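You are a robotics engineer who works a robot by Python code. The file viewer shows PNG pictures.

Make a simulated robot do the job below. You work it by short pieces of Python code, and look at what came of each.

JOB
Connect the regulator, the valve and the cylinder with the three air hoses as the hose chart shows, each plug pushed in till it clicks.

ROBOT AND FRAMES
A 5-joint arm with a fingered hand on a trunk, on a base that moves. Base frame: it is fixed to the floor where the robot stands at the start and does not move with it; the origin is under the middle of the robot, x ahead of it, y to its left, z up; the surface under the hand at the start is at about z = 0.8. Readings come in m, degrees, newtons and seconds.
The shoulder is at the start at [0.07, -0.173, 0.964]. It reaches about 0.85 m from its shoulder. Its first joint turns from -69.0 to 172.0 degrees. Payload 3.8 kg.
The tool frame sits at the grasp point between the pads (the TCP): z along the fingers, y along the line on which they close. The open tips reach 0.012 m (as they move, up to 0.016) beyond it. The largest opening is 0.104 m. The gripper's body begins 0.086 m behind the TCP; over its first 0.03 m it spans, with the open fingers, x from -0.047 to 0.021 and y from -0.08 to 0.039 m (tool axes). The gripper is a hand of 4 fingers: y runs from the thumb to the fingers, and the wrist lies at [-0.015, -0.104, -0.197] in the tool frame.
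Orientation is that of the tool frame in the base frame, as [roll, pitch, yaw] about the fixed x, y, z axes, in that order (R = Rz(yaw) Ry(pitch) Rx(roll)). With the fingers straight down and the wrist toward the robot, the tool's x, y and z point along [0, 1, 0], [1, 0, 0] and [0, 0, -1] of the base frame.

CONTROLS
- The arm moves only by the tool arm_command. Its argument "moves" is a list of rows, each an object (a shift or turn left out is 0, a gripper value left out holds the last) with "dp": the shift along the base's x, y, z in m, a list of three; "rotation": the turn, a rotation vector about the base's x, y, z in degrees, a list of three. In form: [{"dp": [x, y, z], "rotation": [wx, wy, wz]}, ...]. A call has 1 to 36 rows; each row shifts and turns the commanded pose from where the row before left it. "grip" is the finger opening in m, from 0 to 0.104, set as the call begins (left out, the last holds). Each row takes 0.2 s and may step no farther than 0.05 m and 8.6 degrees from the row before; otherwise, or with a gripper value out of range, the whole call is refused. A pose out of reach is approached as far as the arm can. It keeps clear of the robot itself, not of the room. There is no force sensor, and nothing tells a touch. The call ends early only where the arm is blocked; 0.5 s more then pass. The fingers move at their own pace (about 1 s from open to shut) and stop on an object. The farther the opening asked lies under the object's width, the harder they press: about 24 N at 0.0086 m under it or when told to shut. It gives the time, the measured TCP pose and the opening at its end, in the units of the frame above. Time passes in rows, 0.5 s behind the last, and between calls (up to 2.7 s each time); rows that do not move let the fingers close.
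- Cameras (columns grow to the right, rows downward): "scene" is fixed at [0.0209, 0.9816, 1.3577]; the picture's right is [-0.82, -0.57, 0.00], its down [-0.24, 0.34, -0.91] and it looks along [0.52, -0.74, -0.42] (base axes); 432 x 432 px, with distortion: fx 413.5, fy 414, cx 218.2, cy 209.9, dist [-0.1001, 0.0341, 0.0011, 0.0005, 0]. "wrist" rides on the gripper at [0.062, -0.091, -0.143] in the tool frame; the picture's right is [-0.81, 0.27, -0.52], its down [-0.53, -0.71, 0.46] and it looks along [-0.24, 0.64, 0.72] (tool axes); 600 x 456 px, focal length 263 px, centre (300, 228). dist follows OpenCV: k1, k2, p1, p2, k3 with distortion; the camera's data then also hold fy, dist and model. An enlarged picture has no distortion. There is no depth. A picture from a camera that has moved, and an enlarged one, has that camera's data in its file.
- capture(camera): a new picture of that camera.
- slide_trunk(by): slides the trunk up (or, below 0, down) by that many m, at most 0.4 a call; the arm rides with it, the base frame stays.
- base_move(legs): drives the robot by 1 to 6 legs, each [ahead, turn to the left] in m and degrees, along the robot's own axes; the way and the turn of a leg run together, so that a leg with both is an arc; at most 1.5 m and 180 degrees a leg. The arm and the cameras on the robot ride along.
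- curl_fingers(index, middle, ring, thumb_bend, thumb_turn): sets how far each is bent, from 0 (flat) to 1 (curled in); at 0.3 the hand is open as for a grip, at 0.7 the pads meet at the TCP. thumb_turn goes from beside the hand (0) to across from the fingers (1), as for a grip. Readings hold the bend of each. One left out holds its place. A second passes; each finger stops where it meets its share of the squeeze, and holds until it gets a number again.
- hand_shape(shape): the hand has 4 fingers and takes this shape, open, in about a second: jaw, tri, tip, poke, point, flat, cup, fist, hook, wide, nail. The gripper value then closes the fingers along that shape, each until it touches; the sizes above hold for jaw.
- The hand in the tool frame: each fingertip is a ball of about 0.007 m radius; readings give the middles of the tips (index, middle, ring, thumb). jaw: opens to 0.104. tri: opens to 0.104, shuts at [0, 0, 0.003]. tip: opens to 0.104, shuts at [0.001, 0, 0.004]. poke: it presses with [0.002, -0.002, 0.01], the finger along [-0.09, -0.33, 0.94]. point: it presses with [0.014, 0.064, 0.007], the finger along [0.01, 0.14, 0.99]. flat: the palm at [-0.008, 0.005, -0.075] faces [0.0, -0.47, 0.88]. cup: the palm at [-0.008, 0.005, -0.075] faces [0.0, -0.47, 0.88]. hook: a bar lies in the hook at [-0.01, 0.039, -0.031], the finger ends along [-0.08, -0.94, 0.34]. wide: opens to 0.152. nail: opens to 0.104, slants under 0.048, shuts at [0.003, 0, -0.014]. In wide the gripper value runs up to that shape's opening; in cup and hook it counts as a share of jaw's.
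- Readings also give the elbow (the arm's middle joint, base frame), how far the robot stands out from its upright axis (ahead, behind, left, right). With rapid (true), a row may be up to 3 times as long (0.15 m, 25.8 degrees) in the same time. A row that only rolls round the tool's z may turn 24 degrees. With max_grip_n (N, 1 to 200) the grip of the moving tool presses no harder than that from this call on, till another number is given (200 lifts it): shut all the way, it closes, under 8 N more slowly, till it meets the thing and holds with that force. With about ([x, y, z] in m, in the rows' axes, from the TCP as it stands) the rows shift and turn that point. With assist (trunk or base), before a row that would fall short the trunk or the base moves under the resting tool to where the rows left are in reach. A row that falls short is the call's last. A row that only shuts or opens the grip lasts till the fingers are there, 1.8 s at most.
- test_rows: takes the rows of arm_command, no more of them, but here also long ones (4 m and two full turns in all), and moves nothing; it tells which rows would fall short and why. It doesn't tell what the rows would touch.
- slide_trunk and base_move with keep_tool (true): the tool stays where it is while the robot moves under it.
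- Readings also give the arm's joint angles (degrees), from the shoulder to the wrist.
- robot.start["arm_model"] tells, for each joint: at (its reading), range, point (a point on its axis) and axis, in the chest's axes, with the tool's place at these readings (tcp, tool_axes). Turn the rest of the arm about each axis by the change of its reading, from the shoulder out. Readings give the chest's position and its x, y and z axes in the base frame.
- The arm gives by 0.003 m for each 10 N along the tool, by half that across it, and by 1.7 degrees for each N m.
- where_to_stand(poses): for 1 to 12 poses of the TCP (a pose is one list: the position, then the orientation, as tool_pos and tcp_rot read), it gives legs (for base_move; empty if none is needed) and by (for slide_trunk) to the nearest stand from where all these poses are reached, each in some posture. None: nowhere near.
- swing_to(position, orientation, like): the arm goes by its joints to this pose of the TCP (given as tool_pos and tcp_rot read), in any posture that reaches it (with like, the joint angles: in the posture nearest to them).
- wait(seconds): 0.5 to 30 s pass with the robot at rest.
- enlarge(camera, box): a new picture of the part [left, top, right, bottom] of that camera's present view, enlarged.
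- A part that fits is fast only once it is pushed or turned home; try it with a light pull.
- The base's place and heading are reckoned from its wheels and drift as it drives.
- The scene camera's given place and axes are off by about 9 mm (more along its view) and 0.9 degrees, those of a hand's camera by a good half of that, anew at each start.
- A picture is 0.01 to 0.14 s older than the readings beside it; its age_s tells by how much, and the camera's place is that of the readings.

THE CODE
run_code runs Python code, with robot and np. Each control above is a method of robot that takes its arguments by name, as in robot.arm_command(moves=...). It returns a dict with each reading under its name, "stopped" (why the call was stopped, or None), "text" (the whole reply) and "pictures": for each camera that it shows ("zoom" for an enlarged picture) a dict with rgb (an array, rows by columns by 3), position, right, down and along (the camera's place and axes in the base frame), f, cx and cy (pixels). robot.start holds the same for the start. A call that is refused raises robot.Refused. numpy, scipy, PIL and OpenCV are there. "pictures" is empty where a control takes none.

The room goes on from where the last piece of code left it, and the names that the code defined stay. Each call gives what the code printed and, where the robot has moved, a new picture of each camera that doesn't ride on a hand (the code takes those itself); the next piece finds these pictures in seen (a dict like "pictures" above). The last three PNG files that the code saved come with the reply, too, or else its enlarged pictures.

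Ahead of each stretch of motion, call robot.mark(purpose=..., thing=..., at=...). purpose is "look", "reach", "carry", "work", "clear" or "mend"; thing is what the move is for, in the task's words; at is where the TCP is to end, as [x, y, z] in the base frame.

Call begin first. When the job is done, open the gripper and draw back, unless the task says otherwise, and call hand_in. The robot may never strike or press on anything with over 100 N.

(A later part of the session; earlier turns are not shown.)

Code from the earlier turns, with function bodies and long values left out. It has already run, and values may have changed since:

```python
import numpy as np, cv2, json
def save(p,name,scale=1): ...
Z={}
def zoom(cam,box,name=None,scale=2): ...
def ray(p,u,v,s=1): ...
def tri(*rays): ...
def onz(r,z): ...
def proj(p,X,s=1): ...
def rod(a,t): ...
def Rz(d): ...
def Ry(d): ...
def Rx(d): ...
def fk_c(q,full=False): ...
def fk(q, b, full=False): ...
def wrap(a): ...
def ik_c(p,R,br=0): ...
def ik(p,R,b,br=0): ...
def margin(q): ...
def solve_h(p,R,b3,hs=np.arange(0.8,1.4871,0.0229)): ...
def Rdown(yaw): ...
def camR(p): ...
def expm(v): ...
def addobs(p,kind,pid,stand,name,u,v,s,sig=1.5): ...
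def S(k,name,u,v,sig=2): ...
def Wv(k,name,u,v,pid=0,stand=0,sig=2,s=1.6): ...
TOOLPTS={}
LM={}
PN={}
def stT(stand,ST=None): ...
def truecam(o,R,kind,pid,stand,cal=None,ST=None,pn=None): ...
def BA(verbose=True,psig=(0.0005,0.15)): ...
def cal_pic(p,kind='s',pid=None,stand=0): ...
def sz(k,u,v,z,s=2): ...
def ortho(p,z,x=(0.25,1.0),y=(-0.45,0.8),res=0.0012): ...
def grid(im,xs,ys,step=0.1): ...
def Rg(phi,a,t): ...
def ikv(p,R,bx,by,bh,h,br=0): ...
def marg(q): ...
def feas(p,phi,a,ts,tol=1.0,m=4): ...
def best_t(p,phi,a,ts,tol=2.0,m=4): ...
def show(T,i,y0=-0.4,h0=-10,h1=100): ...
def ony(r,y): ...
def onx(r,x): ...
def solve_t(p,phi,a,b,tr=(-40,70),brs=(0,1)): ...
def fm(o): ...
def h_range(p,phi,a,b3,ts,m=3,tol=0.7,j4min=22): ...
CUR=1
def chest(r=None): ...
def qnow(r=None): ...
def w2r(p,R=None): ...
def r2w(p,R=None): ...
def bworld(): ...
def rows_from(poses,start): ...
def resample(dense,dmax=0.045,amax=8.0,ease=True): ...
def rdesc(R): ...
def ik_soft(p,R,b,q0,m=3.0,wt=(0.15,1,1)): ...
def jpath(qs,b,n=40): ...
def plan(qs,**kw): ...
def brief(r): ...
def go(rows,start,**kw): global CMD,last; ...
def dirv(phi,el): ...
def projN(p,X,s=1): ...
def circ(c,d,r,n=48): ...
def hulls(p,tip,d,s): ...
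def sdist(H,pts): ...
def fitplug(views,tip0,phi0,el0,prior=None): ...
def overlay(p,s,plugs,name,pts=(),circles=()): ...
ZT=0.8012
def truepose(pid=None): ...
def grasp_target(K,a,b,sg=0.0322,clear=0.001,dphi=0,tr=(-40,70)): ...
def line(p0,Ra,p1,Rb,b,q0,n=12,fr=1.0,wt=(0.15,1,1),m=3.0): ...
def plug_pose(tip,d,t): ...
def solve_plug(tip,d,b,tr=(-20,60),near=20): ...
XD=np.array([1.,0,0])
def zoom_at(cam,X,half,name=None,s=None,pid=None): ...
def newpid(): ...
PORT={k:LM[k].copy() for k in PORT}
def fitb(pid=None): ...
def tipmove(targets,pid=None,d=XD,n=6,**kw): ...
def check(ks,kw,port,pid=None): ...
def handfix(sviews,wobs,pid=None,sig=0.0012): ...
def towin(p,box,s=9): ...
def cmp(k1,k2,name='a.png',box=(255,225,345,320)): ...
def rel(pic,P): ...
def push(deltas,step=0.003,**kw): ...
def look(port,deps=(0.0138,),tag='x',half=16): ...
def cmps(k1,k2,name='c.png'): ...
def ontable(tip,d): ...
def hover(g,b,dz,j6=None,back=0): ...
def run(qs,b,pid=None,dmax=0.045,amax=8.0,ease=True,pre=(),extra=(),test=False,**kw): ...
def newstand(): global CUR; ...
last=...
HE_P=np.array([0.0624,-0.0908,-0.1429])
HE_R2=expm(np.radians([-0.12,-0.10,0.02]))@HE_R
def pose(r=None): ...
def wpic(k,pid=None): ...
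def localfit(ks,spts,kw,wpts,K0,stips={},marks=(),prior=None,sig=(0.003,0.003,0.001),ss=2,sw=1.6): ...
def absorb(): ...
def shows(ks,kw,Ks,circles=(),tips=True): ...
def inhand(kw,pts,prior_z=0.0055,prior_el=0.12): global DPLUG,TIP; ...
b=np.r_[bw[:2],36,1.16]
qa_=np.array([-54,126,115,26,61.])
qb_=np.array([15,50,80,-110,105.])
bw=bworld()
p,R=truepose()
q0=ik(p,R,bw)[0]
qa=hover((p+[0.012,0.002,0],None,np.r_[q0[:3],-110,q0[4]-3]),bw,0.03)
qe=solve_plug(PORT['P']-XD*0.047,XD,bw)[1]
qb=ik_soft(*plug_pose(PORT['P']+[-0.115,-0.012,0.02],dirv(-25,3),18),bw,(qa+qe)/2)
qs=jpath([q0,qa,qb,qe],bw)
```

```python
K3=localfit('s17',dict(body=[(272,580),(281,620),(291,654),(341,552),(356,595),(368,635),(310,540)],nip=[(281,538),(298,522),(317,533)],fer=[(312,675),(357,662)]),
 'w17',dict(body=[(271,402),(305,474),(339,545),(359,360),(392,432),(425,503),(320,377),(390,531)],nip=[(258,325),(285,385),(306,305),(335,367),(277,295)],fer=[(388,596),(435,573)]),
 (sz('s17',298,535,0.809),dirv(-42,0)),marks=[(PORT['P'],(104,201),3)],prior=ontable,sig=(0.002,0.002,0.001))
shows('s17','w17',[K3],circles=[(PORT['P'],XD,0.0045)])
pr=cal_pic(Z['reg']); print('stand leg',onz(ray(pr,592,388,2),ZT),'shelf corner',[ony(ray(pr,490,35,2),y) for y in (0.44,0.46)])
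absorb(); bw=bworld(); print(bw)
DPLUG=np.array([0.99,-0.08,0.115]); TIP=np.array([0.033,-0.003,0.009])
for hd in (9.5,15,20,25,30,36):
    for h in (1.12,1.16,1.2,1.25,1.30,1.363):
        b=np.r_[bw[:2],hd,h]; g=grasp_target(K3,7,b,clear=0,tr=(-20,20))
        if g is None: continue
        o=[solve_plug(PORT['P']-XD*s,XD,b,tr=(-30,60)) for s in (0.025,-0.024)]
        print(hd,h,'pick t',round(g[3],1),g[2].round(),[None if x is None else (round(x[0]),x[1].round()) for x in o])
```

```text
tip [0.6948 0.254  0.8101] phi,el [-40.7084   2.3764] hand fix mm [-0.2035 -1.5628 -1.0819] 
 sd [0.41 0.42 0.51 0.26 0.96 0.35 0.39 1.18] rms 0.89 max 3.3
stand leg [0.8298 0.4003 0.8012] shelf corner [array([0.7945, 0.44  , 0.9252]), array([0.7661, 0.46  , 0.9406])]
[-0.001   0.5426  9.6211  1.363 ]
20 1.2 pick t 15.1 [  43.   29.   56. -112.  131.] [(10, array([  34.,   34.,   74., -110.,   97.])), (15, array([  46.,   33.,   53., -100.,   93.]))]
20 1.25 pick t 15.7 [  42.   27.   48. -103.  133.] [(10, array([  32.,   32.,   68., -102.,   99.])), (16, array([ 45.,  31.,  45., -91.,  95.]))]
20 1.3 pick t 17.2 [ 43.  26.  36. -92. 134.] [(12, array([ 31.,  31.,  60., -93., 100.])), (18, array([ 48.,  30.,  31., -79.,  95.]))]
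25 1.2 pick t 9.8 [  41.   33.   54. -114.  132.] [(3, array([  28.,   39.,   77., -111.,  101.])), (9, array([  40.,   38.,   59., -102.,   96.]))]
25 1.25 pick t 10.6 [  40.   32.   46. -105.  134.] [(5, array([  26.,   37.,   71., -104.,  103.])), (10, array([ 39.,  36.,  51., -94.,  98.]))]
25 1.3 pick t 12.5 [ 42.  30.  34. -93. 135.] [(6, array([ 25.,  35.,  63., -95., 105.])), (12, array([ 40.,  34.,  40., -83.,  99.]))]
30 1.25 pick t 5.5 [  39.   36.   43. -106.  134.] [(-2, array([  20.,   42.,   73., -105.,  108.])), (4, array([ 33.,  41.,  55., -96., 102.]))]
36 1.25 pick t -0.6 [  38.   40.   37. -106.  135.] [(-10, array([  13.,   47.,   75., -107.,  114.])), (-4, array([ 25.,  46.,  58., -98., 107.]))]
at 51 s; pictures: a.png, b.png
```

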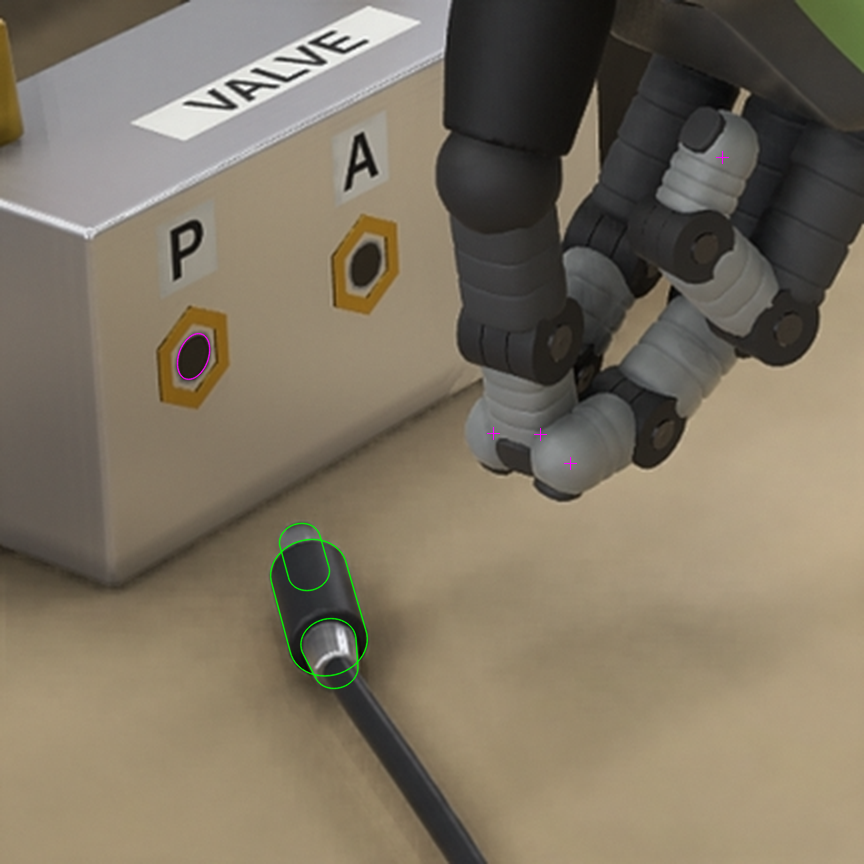

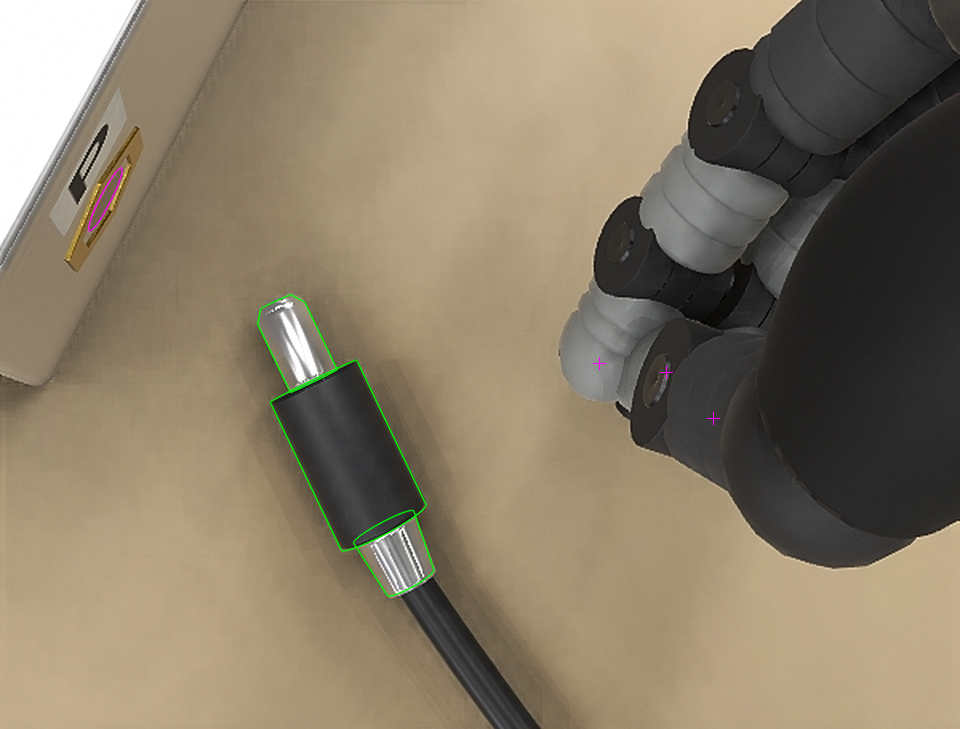

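```python
b0=bworld(); bn=np.r_[b0[:2],35.5,1.245]
g=grasp_target(K3,6,bn,clear=0,tr=(-20,20)); print(g[0],g[2].round(1),g[3],g[4])
qpre=hover(g,bn,0.04,g[2][3]-3); print(qpre,rdesc(fk(qpre,bn)[1]))
p,R=truepose('fix'); q0=ik(p,R,b0)[0]; qm=(q0+qpre)/2; qm[2]+=14; qm[0]-=3
qs=jpath([q0,qm,qpre],b0)
for q in qs[::10]+[qs[-1]]: print(q.round(),fk(q,b0)[0],np.round(rdesc(fk(q,b0)[1])))
robot.mark(purpose='mend',thing='black hose, second plug (slipped out)',at=[float(x) for x in w2r(g[0])])
r=run(qs,b0,'fix',dmax=0.04,amax=7,grip=0.028,max_grip_n=8); PN.pop('fix')
if r and not r['stopped']:
    last=robot.base_move(legs=[[0,35.5-b0[2]]]); brief(last); newstand(); print(bworld())
    print('hand after the trunk sinks',truepose()[0]-[0,0,bworld()[3]-1.245])
```

```text
[0.6701 0.2753 0.8128] [  38.6   40.4   36.8 -106.5  133.8] -0.22842676151751237 0.00028177482511193563
[  50.8407   42.682    23.5811 -109.486   133.8345] (np.float64(-49.9928271853168), np.float64(0.1504953216583178), np.float64(0.7572714470818208))
[ 40.  20.  39. -78.  95.] [0.6407 0.249  0.8438] [-7.  4. 22.]
[ 40.  23.  43. -83. 101.] [0.6448 0.2074 0.8761] [-15.   6.  20.]
[ 41.  27.  45. -87. 106.] [0.6404 0.1681 0.9033] [-24.   7.  18.]
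[ 42.  30.  45. -92. 112.] [0.6306 0.1319 0.9268] [-32.   8.  16.]
[ 43.  33.  45. -96. 117.] [0.6169 0.0992 0.9471] [-40.   8.  15.]
[  44.   36.   42. -100.  122.] [0.5945 0.0684 0.9603] [-48.   7.  12.]
[  46.   38.   38. -103.  126.] [0.5637 0.0412 0.9673] [-58.   5.   9.]
[  49.   41.   31. -107.  130.] [0.5255 0.0203 0.9702] [-67.   3.   5.]
[  51.   43.   24. -109.  134.] [0.4862 0.0092 0.9708] [-76.   0.   1.]
12 rows: every row is in reach
stopped None | t 54.5 | world [0.4859 0.0084 0.9721] [-76.    0.1   0.5] | open 0.0283 | q [  50.8   42.8   23.6 -109.7  133.8] | h 1.363
   tips [[0.009, 0.0214, 0.0038], [-0.0095, 0.0212, 0.0044], [-0.025, -0.0075, -0.056], [-0.0003, -0.0219, 0.0031]] [0.59, 0.59, 0.95, 0.59, 1.0]
   meas-cmd [-0.3157 -0.7555  0.1351] [-0.0257  0.2739 -0.0867]
stopped None | t 56.3 | world [0.6672 0.2671 0.9699] [-50.6   0.1   0.5] | open 0.0283 | q [  50.7   42.8   23.6 -109.7  133.8] | h 1.3631
   tips [[0.009, 0.0214, 0.0038], [-0.0095, 0.0212, 0.0044], [-0.025, -0.0075, -0.056], [-0.0003, -0.0219, 0.0031]] [0.59, 0.59, 0.95, 0.59, 1.0]
[-0.0002  0.5404 35.0211  1.3631]
hand after the trunk sinks [0.6672 0.2671 0.8518]
at 56 s; pictures: scene
```

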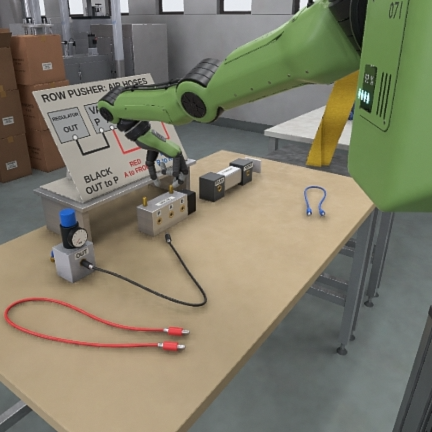

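```python
p,R=truepose(); cam=p+R@HE_P-[0,0,0.118]; a,b_=LM['ch2'],LM['ch1']; xc=a[0]+(cam[2]-a[2])*(b_[0]-a[0])/(b_[2]-a[2]); print(cam,'chart x there',xc,a,b_)
if xc-cam[0]>0.055:
    last=robot.slide_trunk(by=-0.118); brief(last)
    Z['s18']=zoom_at('scene',K3[0]-K3[1]*0.025+[0,0,0.02],30,'a.png')
    Z['w18']=zoom('wrist',[190,190,350,312],'b.png',1.6)
    Z['w18f']=robot.capture(camera='wrist')['pictures']['wrist']; save(Z['w18f'],'c.png',1.5)
```

```text
[0.7758 0.2758 0.9956] chart x there 0.8649879207649388 [0.9037 0.0068 1.063 ] [0.9446 0.0069 1.1343]
stopped None | t 58.2 | world [0.6667 0.2675 0.8536] [-50.7   0.1   0.5] | open 0.0283 | q [  50.7   42.8   23.7 -109.7  133.8] | h 1.2454
   tips [[0.009, 0.0214, 0.0038], [-0.0095, 0.0212, 0.0044], [-0.025, -0.0075, -0.056], [-0.0003, -0.0219, 0.0031]] [0.59, 0.59, 0.95, 0.59, 1.0]
at 58 s; pictures: scene, a.png, b.png, c.png
```

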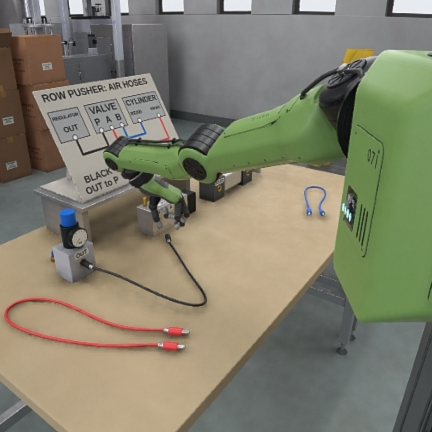

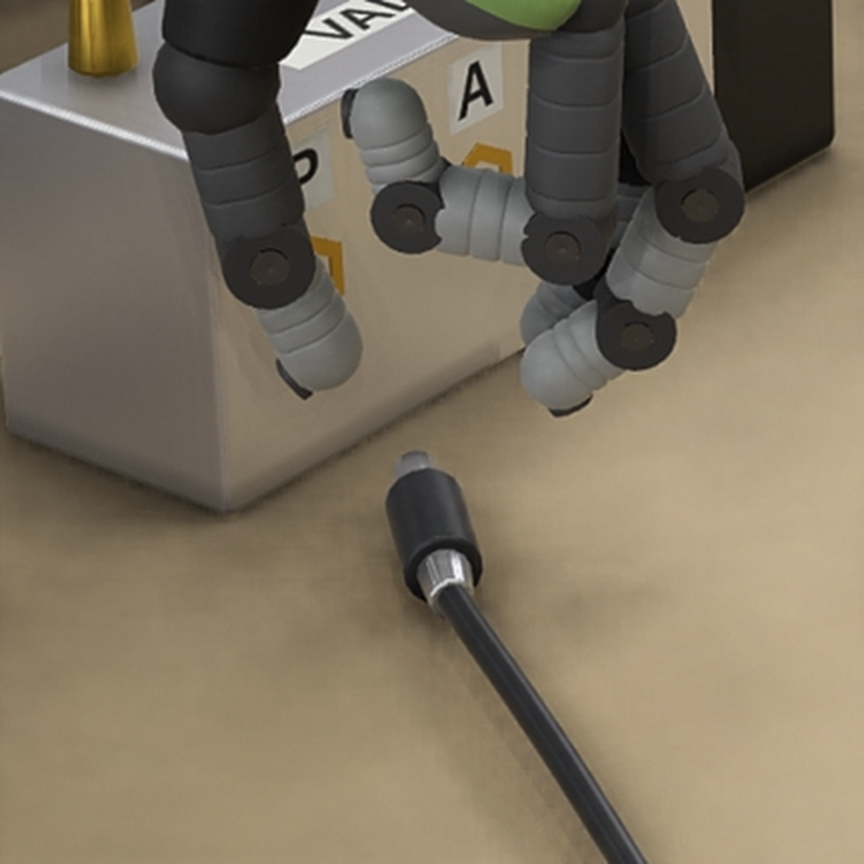

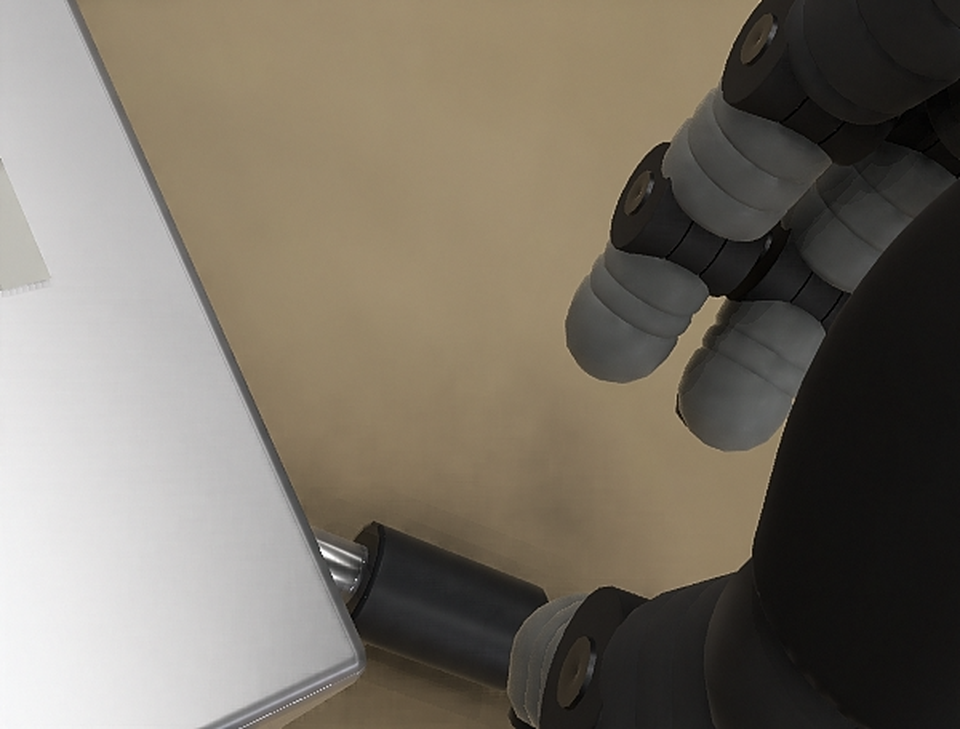

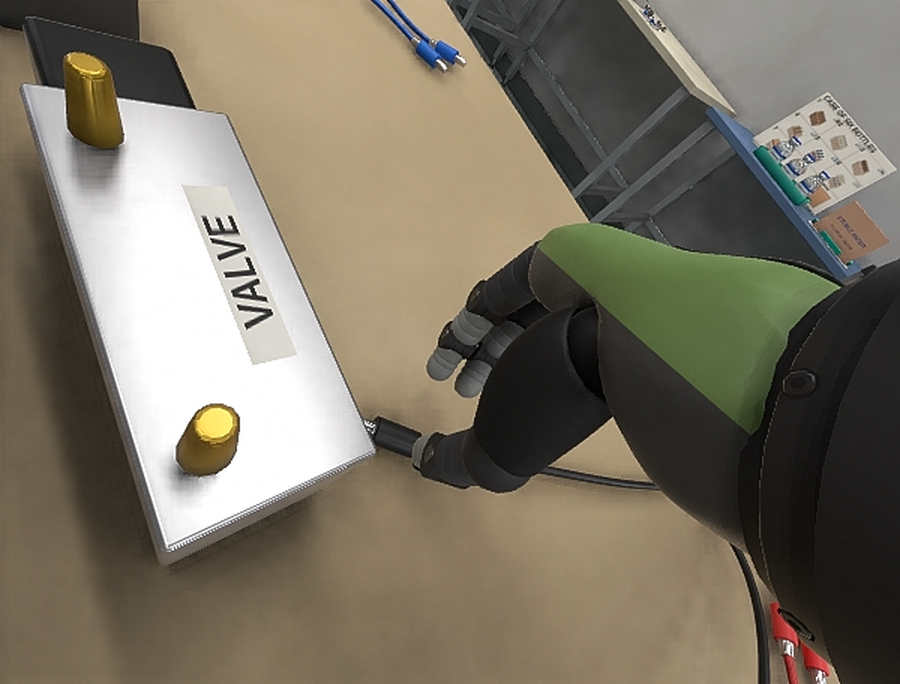

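```python
def rigid(k):
    p,R=pose(); Rc=R@HE_R2; q=dict(Z[k]); q.update(position=p+R@HE_P,right=Rc[:,0],down=Rc[:,1],along=Rc[:,2]); Z[k]=q
def reloc(wobs,sobs=None,stips={},wtips=None):
    PN.pop('fix',None); pid=newpid(); p,R=pose()
    for k,s,o,sg in wobs:
        rigid(k)
        for n,uv in o.items(): Wv(k,n,*uv,pid=pid,stand=CUR,sig=sg,s=s)
    for i,uv in stips.items():
        n=f'f{i}_{pid}'; TOOLPTS[n]=(pid,CUR,p+R@np.array(last['fingertips'][i]),0.0009); S(sobs,n,*uv,3)
    BA(); PN['fix']=PN[pid].copy(); print('pose noise',PN[pid][:3]*1000,np.degrees(PN[pid][3:]))
    for k in PORT: PORT[k]=LM[k].copy()
    return pid
old=LM['P'].copy()
reloc([('w18f',1.5,dict(sil1=(215,424),sil2=(87,66)),1.2),('w18',1.6,dict(v_ftl=(366,672)),6),('w18f',1.5,dict(v_ftr=(224,114),b1tip=(445,70),b2tip=(464,62)),2.5)],'s18',{3:(324,353),1:(559,372),2:(389,115)})
K3=(K3[0]+LM['P']-old,K3[1])
shows('s18','w18',[K3])
```

```text
chi2 47.96897119184771 n 197
scene [-0.0054  0.0085 -0.01  ] [-0.3277  0.3662 -0.3323] wrist [ 0.0002  0.0034 -0.0043] [ 0.013   0.8688 -0.2209] yaw [0.0561]
stand 1 [-0.0127  0.007 ] 0.3295676660920012
stand 2 [-0.  0.] 1.3914331678189424e-21
stand 3 [-0.013   0.0072] 0.35698855787937733
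OUT [0.7195 0.513  0.8406] [0.0025 0.0016 0.0008]
P [0.72   0.2535 0.8409] [0.0018 0.0014 0.0007]
A [0.7201 0.2039 0.8409] [0.0017 0.0014 0.0007]
B [0.7201 0.1539 0.8409] [0.0016 0.0013 0.0007]
REAR [ 0.7205 -0.0359  0.8408] [0.0013 0.0012 0.0008]
FRONT [ 0.7207 -0.2156  0.8408] [0.0012 0.0013 0.0008]
v_fbl [0.7212 0.2781 0.8019] [0.0019 0.0015 0.0009]
v_ftl [0.7209 0.2782 0.8758] [0.0019 0.0015 0.0008]
r_ftl [0.7198 0.5475 0.8761] [0.0027 0.0016 0.0009]
pose noise [-0.0081  0.0046  0.0363] [-0.0129  0.0231  0.0015]
at 58 s; pictures: a.png, b.png
```

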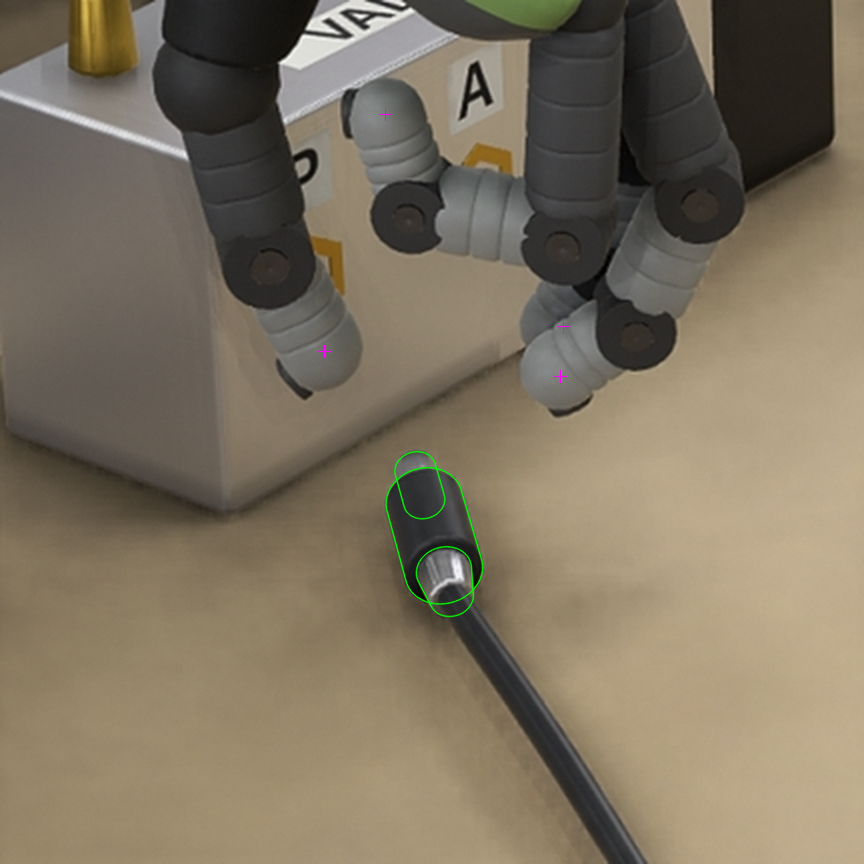

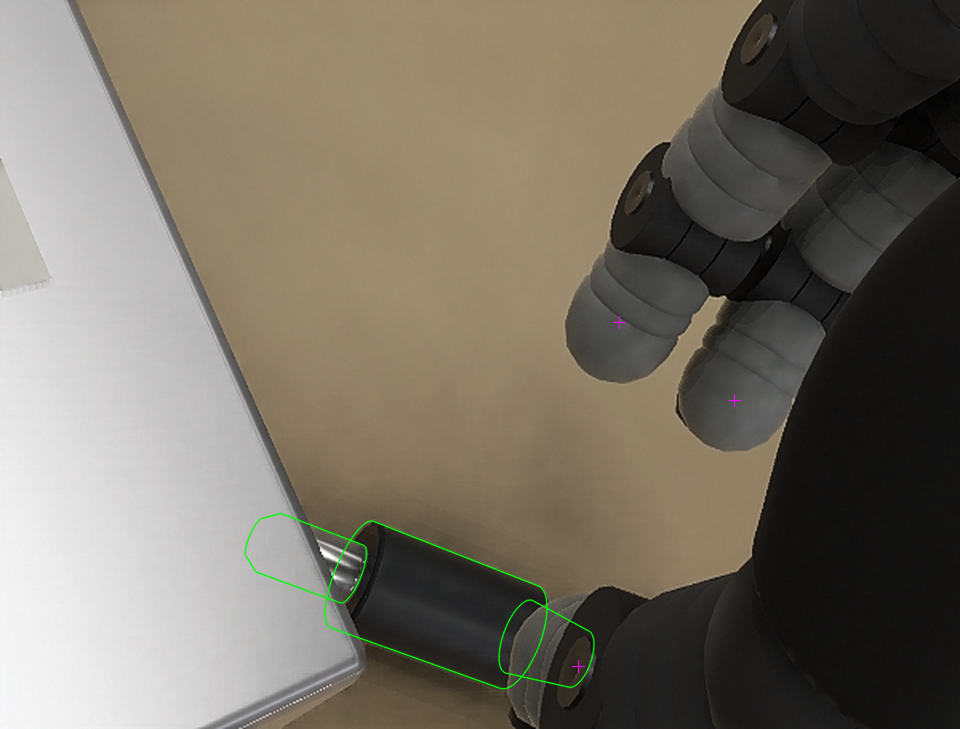

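```python
def descend(g,b,pid='fix',dmax=0.010,lead=1.6,**kw):
    p0,Ra=truepose(pid); q0=ik(p0,Ra,b,br=int(qnow()[1]>90))[0]; qs=[q0]
    for f in np.linspace(0,1,25)[1:]:
        qq=q0+(g[2]-q0)*min(1,f*1.0); X=p0+(g[0]-p0)*np.array([min(1,lead*f),min(1,lead*f),f])
        qs.append(hover((X,None,qq),b,0))
    for q in qs[::4]: print(q.round(1),fk(q,b)[0],np.round(rdesc(fk(q,b)[1]),1))
    r=run(qs,b,pid,dmax=dmax,amax=4,**kw); PN.pop('fix',None); return r
def aftercheck(K,tag):
    Z['s'+tag]=zoom_at('scene',K[0]-K[1]*0.025+[0,0,0.01],28)
    Z['w'+tag]=zoom_at('wrist',K[0]-K[1]*0.025,55)
    shows('s'+tag,'w'+tag,[K])
    p,R=truepose(); print('in tool s=32',R.T@(K[0]-K[1]*0.032-p),R.T@K[1])
bw=bworld()
g=grasp_target(K3,6,bw,sg=0.032,clear=0.0,dphi=-2,tr=(-20,20)); print(g[0],g[2].round(1),g[3],g[4])
descend(g,bw); aftercheck(K3,'19')
```

```text
[0.6706 0.275  0.813 ] [  39.9   40.2   35.  -106.   134.9] 0.2340332457921966 0.0004085855741681188
[  52.1   42.6   21.6 -108.8  134. ] [0.6695 0.2755 0.8524] [-51.1  -0.5   1.1]
[  50.4   42.4   23.2 -108.3  134.2] [0.6695 0.2729 0.8468] [-50.2   0.6   0.9]
[  48.6   41.9   25.  -107.9  134.3] [0.6699 0.2737 0.8401] [-49.    1.5   0.7]
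[  46.8   41.4   27.  -107.4  134.5] [0.6703 0.2744 0.8333] [-47.6   2.4   0.6]
[  44.7   40.9   29.3 -107.   134.6] [0.6706 0.275  0.8265] [-46.2   3.5   0.5]
[  42.5   40.5   31.8 -106.5  134.8] [0.6706 0.275  0.8198] [-44.6   4.6   0.3]
[  40.    40.2   34.8 -106.   134.9] [0.6706 0.275  0.813 ] [-42.8   5.9   0.2]
6 rows: every row is in reach
stopped None | t 59.8 | world [0.6714 0.2734 0.8134] [-42.8   6.1   0.1] | open 0.0285 | q [  39.7   40.3   35.1 -106.1  135. ] | h 1.2454
   tips [[0.009, 0.0214, 0.0038], [-0.0095, 0.0212, 0.0044], [-0.025, -0.0075, -0.056], [-0.0003, -0.0219, 0.0031]] [0.59, 0.59, 0.95, 0.59, 1.0]
   meas-cmd [ 0.7854 -1.5812  0.4096] [-0.1794 -0.0134 -0.0169]
in tool s=32 [-0.0017 -0.0006  0.0044] [ 0.9973 -0.0361  0.0644]
at 60 s; pictures: scene, a.png, b.png
```

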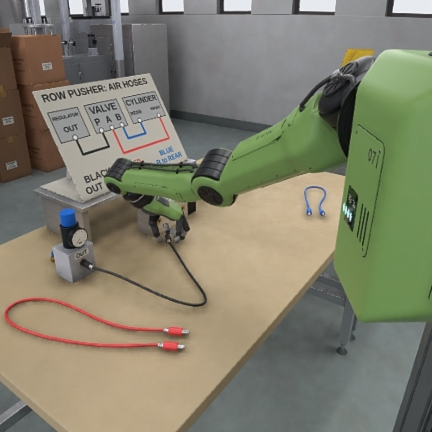

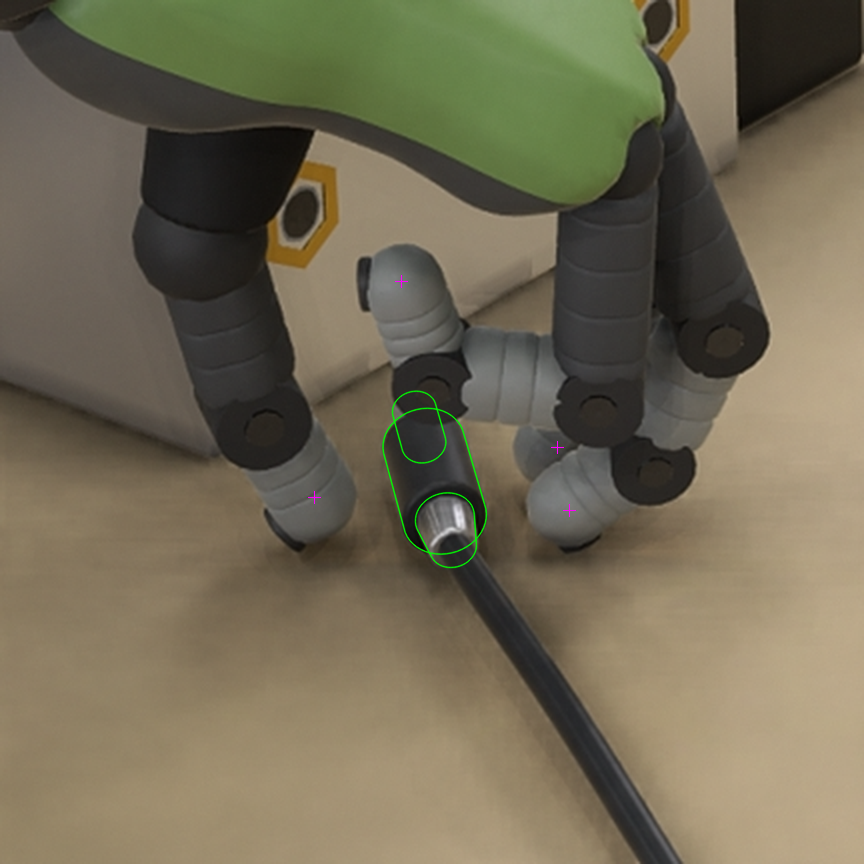

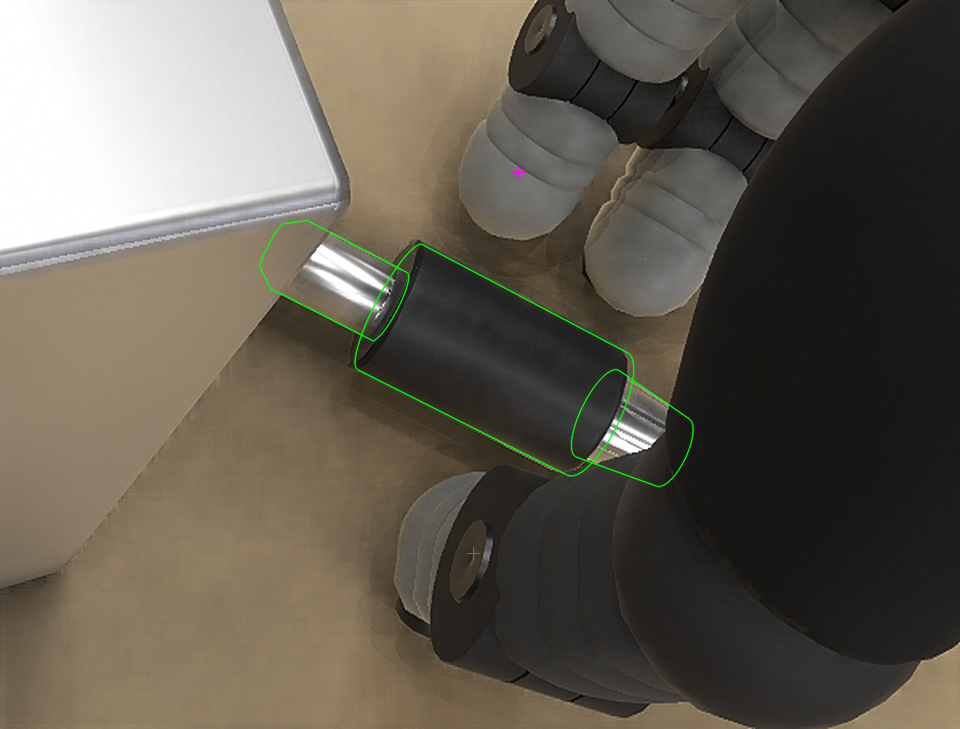

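```python
dd=-0.0011*stT(CUR)[0].T@np.array([K3[1][0],K3[1][1],0])+[0,0,-0.0003]
go([{'dp':[float(x) for x in dd]}],pose())
go([{}],pose(),grip=0.0,max_grip_n=7.5)
Z['s20']=zoom_at('scene',K3[0]-K3[1]*0.025+[0,0,0.01],28,'a.png')
Z['w20']=zoom('wrist',[225,215,370,325],'b.png',1.6)
```

```text
stopped None | t 60.3 | world [0.6708 0.2756 0.8131] [-42.8   6.    0.2] | open 0.0285 | q [  39.7   40.2   35.2 -106.3  135.1] | h 1.2454
   tips [[0.009, 0.0214, 0.0038], [-0.0095, 0.0212, 0.0044], [-0.025, -0.0075, -0.056], [-0.0003, -0.0219, 0.0031]] [0.59, 0.59, 0.95, 0.59, 1.0]
   meas-cmd [0.2836 1.4685 0.0585] [0.0781 0.0376 0.013 ]
stopped None | t 61.6 | world [0.6703 0.276  0.8126] [-42.8   5.9   0.1] | open 0.0111 | q [  39.7   40.1   35.1 -106.2  135.1] | h 1.2454
   tips [[0.0092, 0.0104, 0.0041], [-0.0075, 0.0126, 0.0031], [-0.0245, -0.0065, -0.0574], [0.0001, -0.0153, 0.0025]] [0.67, 0.67, 0.96, 0.65, 1.0]
   meas-cmd [-0.5754  0.4765 -0.5248] [-0.0084  0.0865 -0.0445]
at 62 s; pictures: scene, a.png, b.png
```

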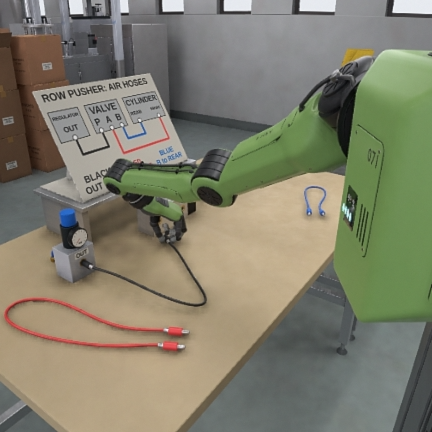

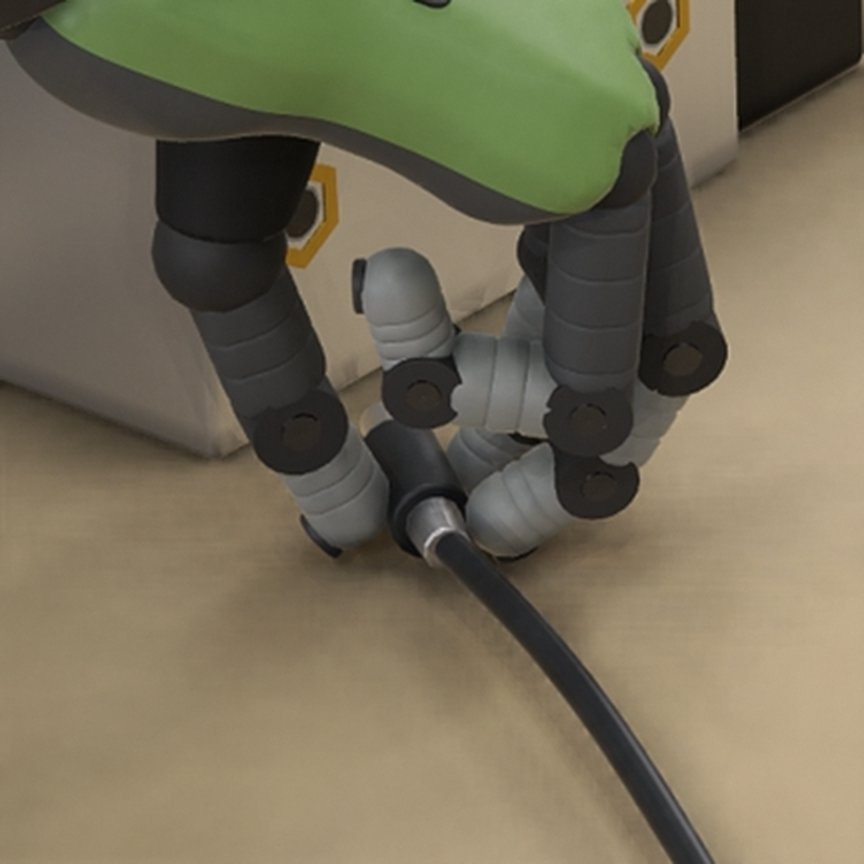

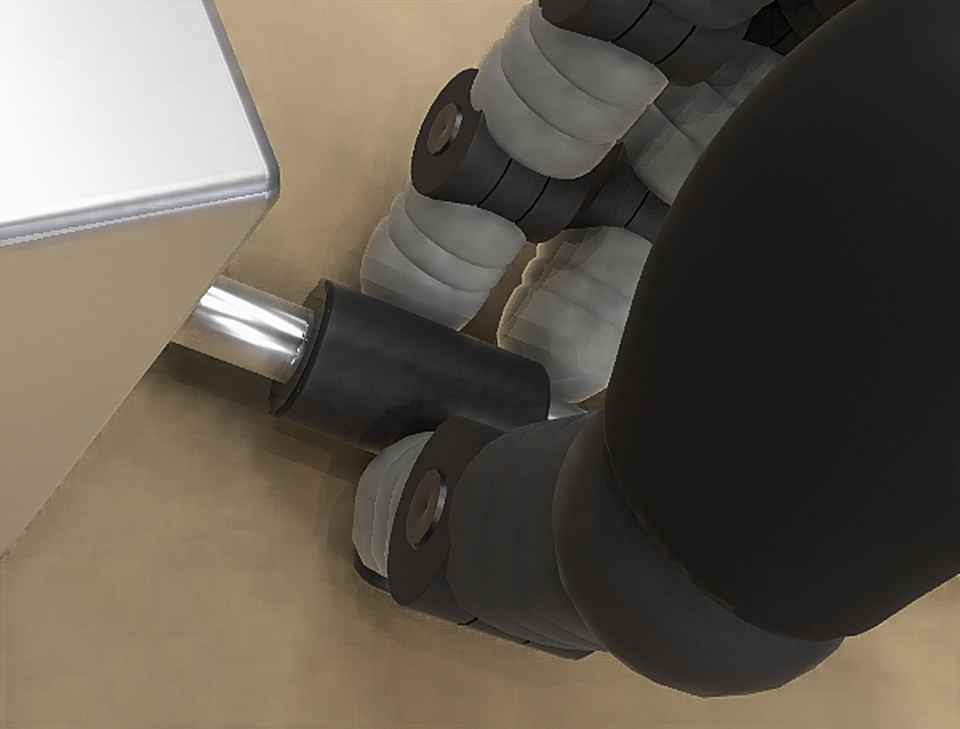

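```python
K=inhand('w20',dict(body=[(329,280),(370,295),(540,364),(272,414),(330,436),(372,452),(305,310),(271,395),(551,390)],nip=[(222,278),(300,306),(178,344),(270,378)]),0.0042,0.07)
bw=bworld(); p,R=truepose(); q0=ik(p,R,bw)[0]
qe=solve_plug(PORT['P']-XD*0.035,XD,bw,tr=(-30,30),near=-8); print(qe); qe=qe[1]
qa=ik_soft(p+[-0.005,0,0.018],Rz(4)@R,bw,q0)
qs=jpath([q0,qa,qe],bw)
for q in qs[::10]+[qs[-1]]: pp,RR=fk(q,bw); print(q.round(),pp+RR@TIP,np.round(rdesc(RR)))
robot.mark(purpose='carry',thing='black hose, second plug to valve P',at=[float(x) for x in w2r(PORT['P']-XD*0.018)])
r=run(qs,bw,None,dmax=0.012,amax=5)
Z['s21']=zoom_at('scene',PORT['P']-XD*0.035,24,'a.png')
Z['w21']=zoom_at('wrist',PORT['P']-XD*0.035,58,'b.png')
```

```text
tip [0.6984 0.2595 0.8092] phi,el [-34.1084   1.3551] sd [0.59 0.56 1.29 1.22 1.71] rms mm 0.17
TIP [ 0.0314 -0.007   0.0066] D [ 0.9854 -0.1513  0.0788] s33 [-0.0012 -0.002   0.004 ]
(-9.286095472236108, array([  14.7845,   46.2469,   73.5706, -110.4071,  113.8813]))
[  40.   40.   35. -106.  135.] [0.6986 0.2599 0.8091] [-43.   6.   0.]
[  38.   40.   40. -110.  134.] [0.6943 0.2612 0.8199] [-41.   5.  -1.]
[  35.   41.   45. -112.  132.] [0.6951 0.2613 0.8276] [-38.   6.  -2.]
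[  33.   42.   50. -112.  130.] [0.6996 0.2608 0.8329] [-34.   7.  -2.]
[  29.   42.   55. -112.  127.] [0.7015 0.26   0.8372] [-30.   8.  -3.]
[  26.   43.   60. -112.  124.] [0.7009 0.2588 0.8403] [-25.   8.  -4.]
[  23.   44.   65. -111.  121.] [0.6978 0.2573 0.842 ] [-19.   8.  -5.]
[  19.   45.   69. -111.  117.] [0.6923 0.2554 0.8422] [-13.   7.  -7.]
[  15.   46.   74. -110.  114.] [0.6852 0.2534 0.8411] [-8.  6. -9.]
9 rows: every row is in reach
stopped None | t 64.5 | world [0.6529 0.2521 0.8452] [-7.9  5.9 -9.3] | open 0.01 | q [  14.6   46.2   73.7 -110.6  114.1] | h 1.2454
   tips [[0.0078, 0.0097, 0.0039], [-0.0093, 0.0117, 0.0043], [-0.0249, -0.0049, -0.0642], [0.0001, -0.0153, 0.0025]] [0.67, 0.67, 1.0, 0.64, 1.0]
   meas-cmd [ 0.2012  0.1241 -0.2299] [-0.0838  0.0237 -0.0502]
at 65 s; pictures: scene, a.png, b.png
```

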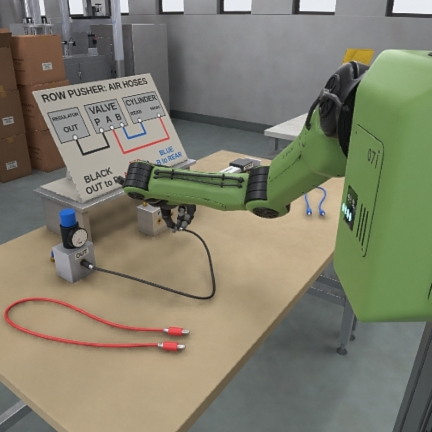

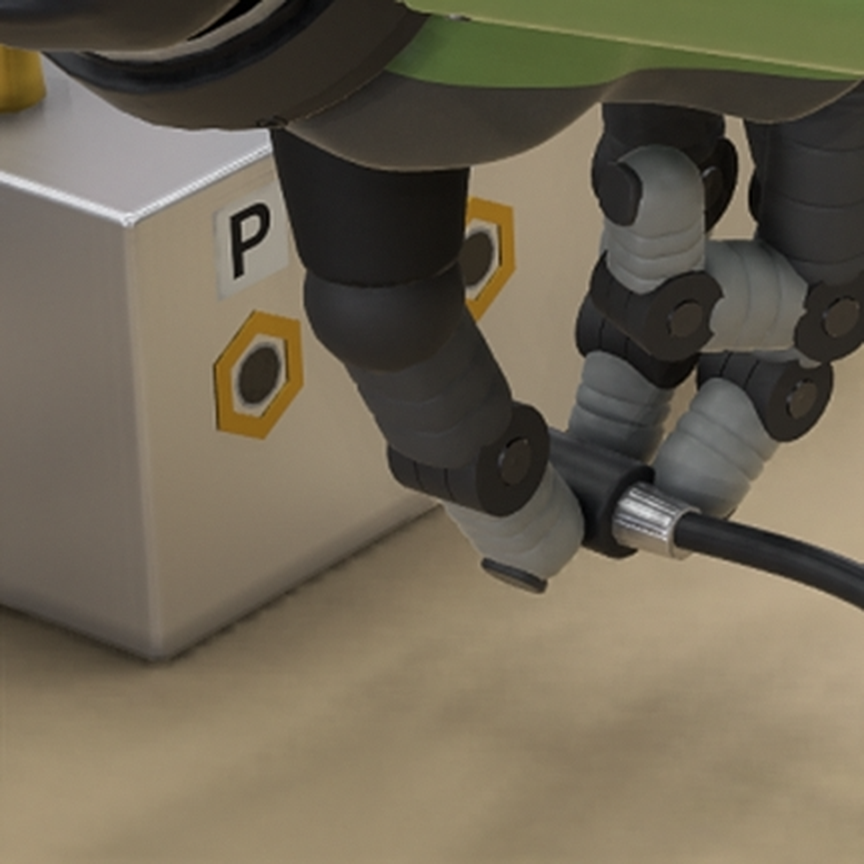

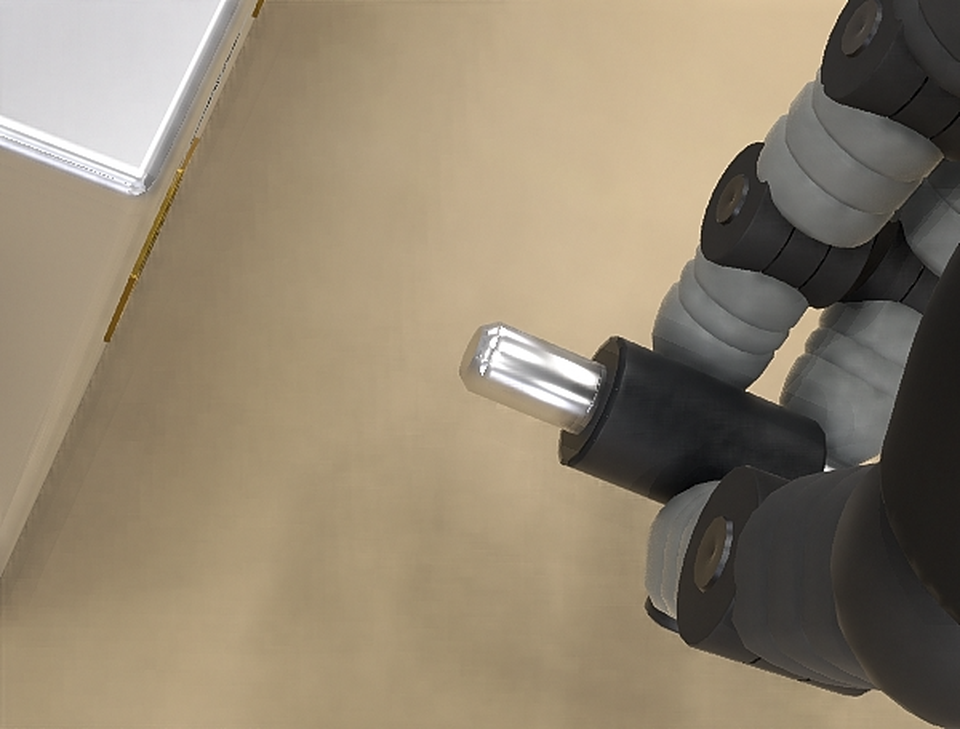

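```python
Z['s21y']=zoom_at('scene',PORT['P']-XD*0.066,12,'a.png')
Z['w21y']=zoom_at('wrist',PORT['P']-XD*0.055,30,'b.png')
Z['w21f']=zoom('wrist',[0,0,300,300],'c.png',1.6)
```

```text
at 65 s; pictures: a.png, b.png, c.png
```

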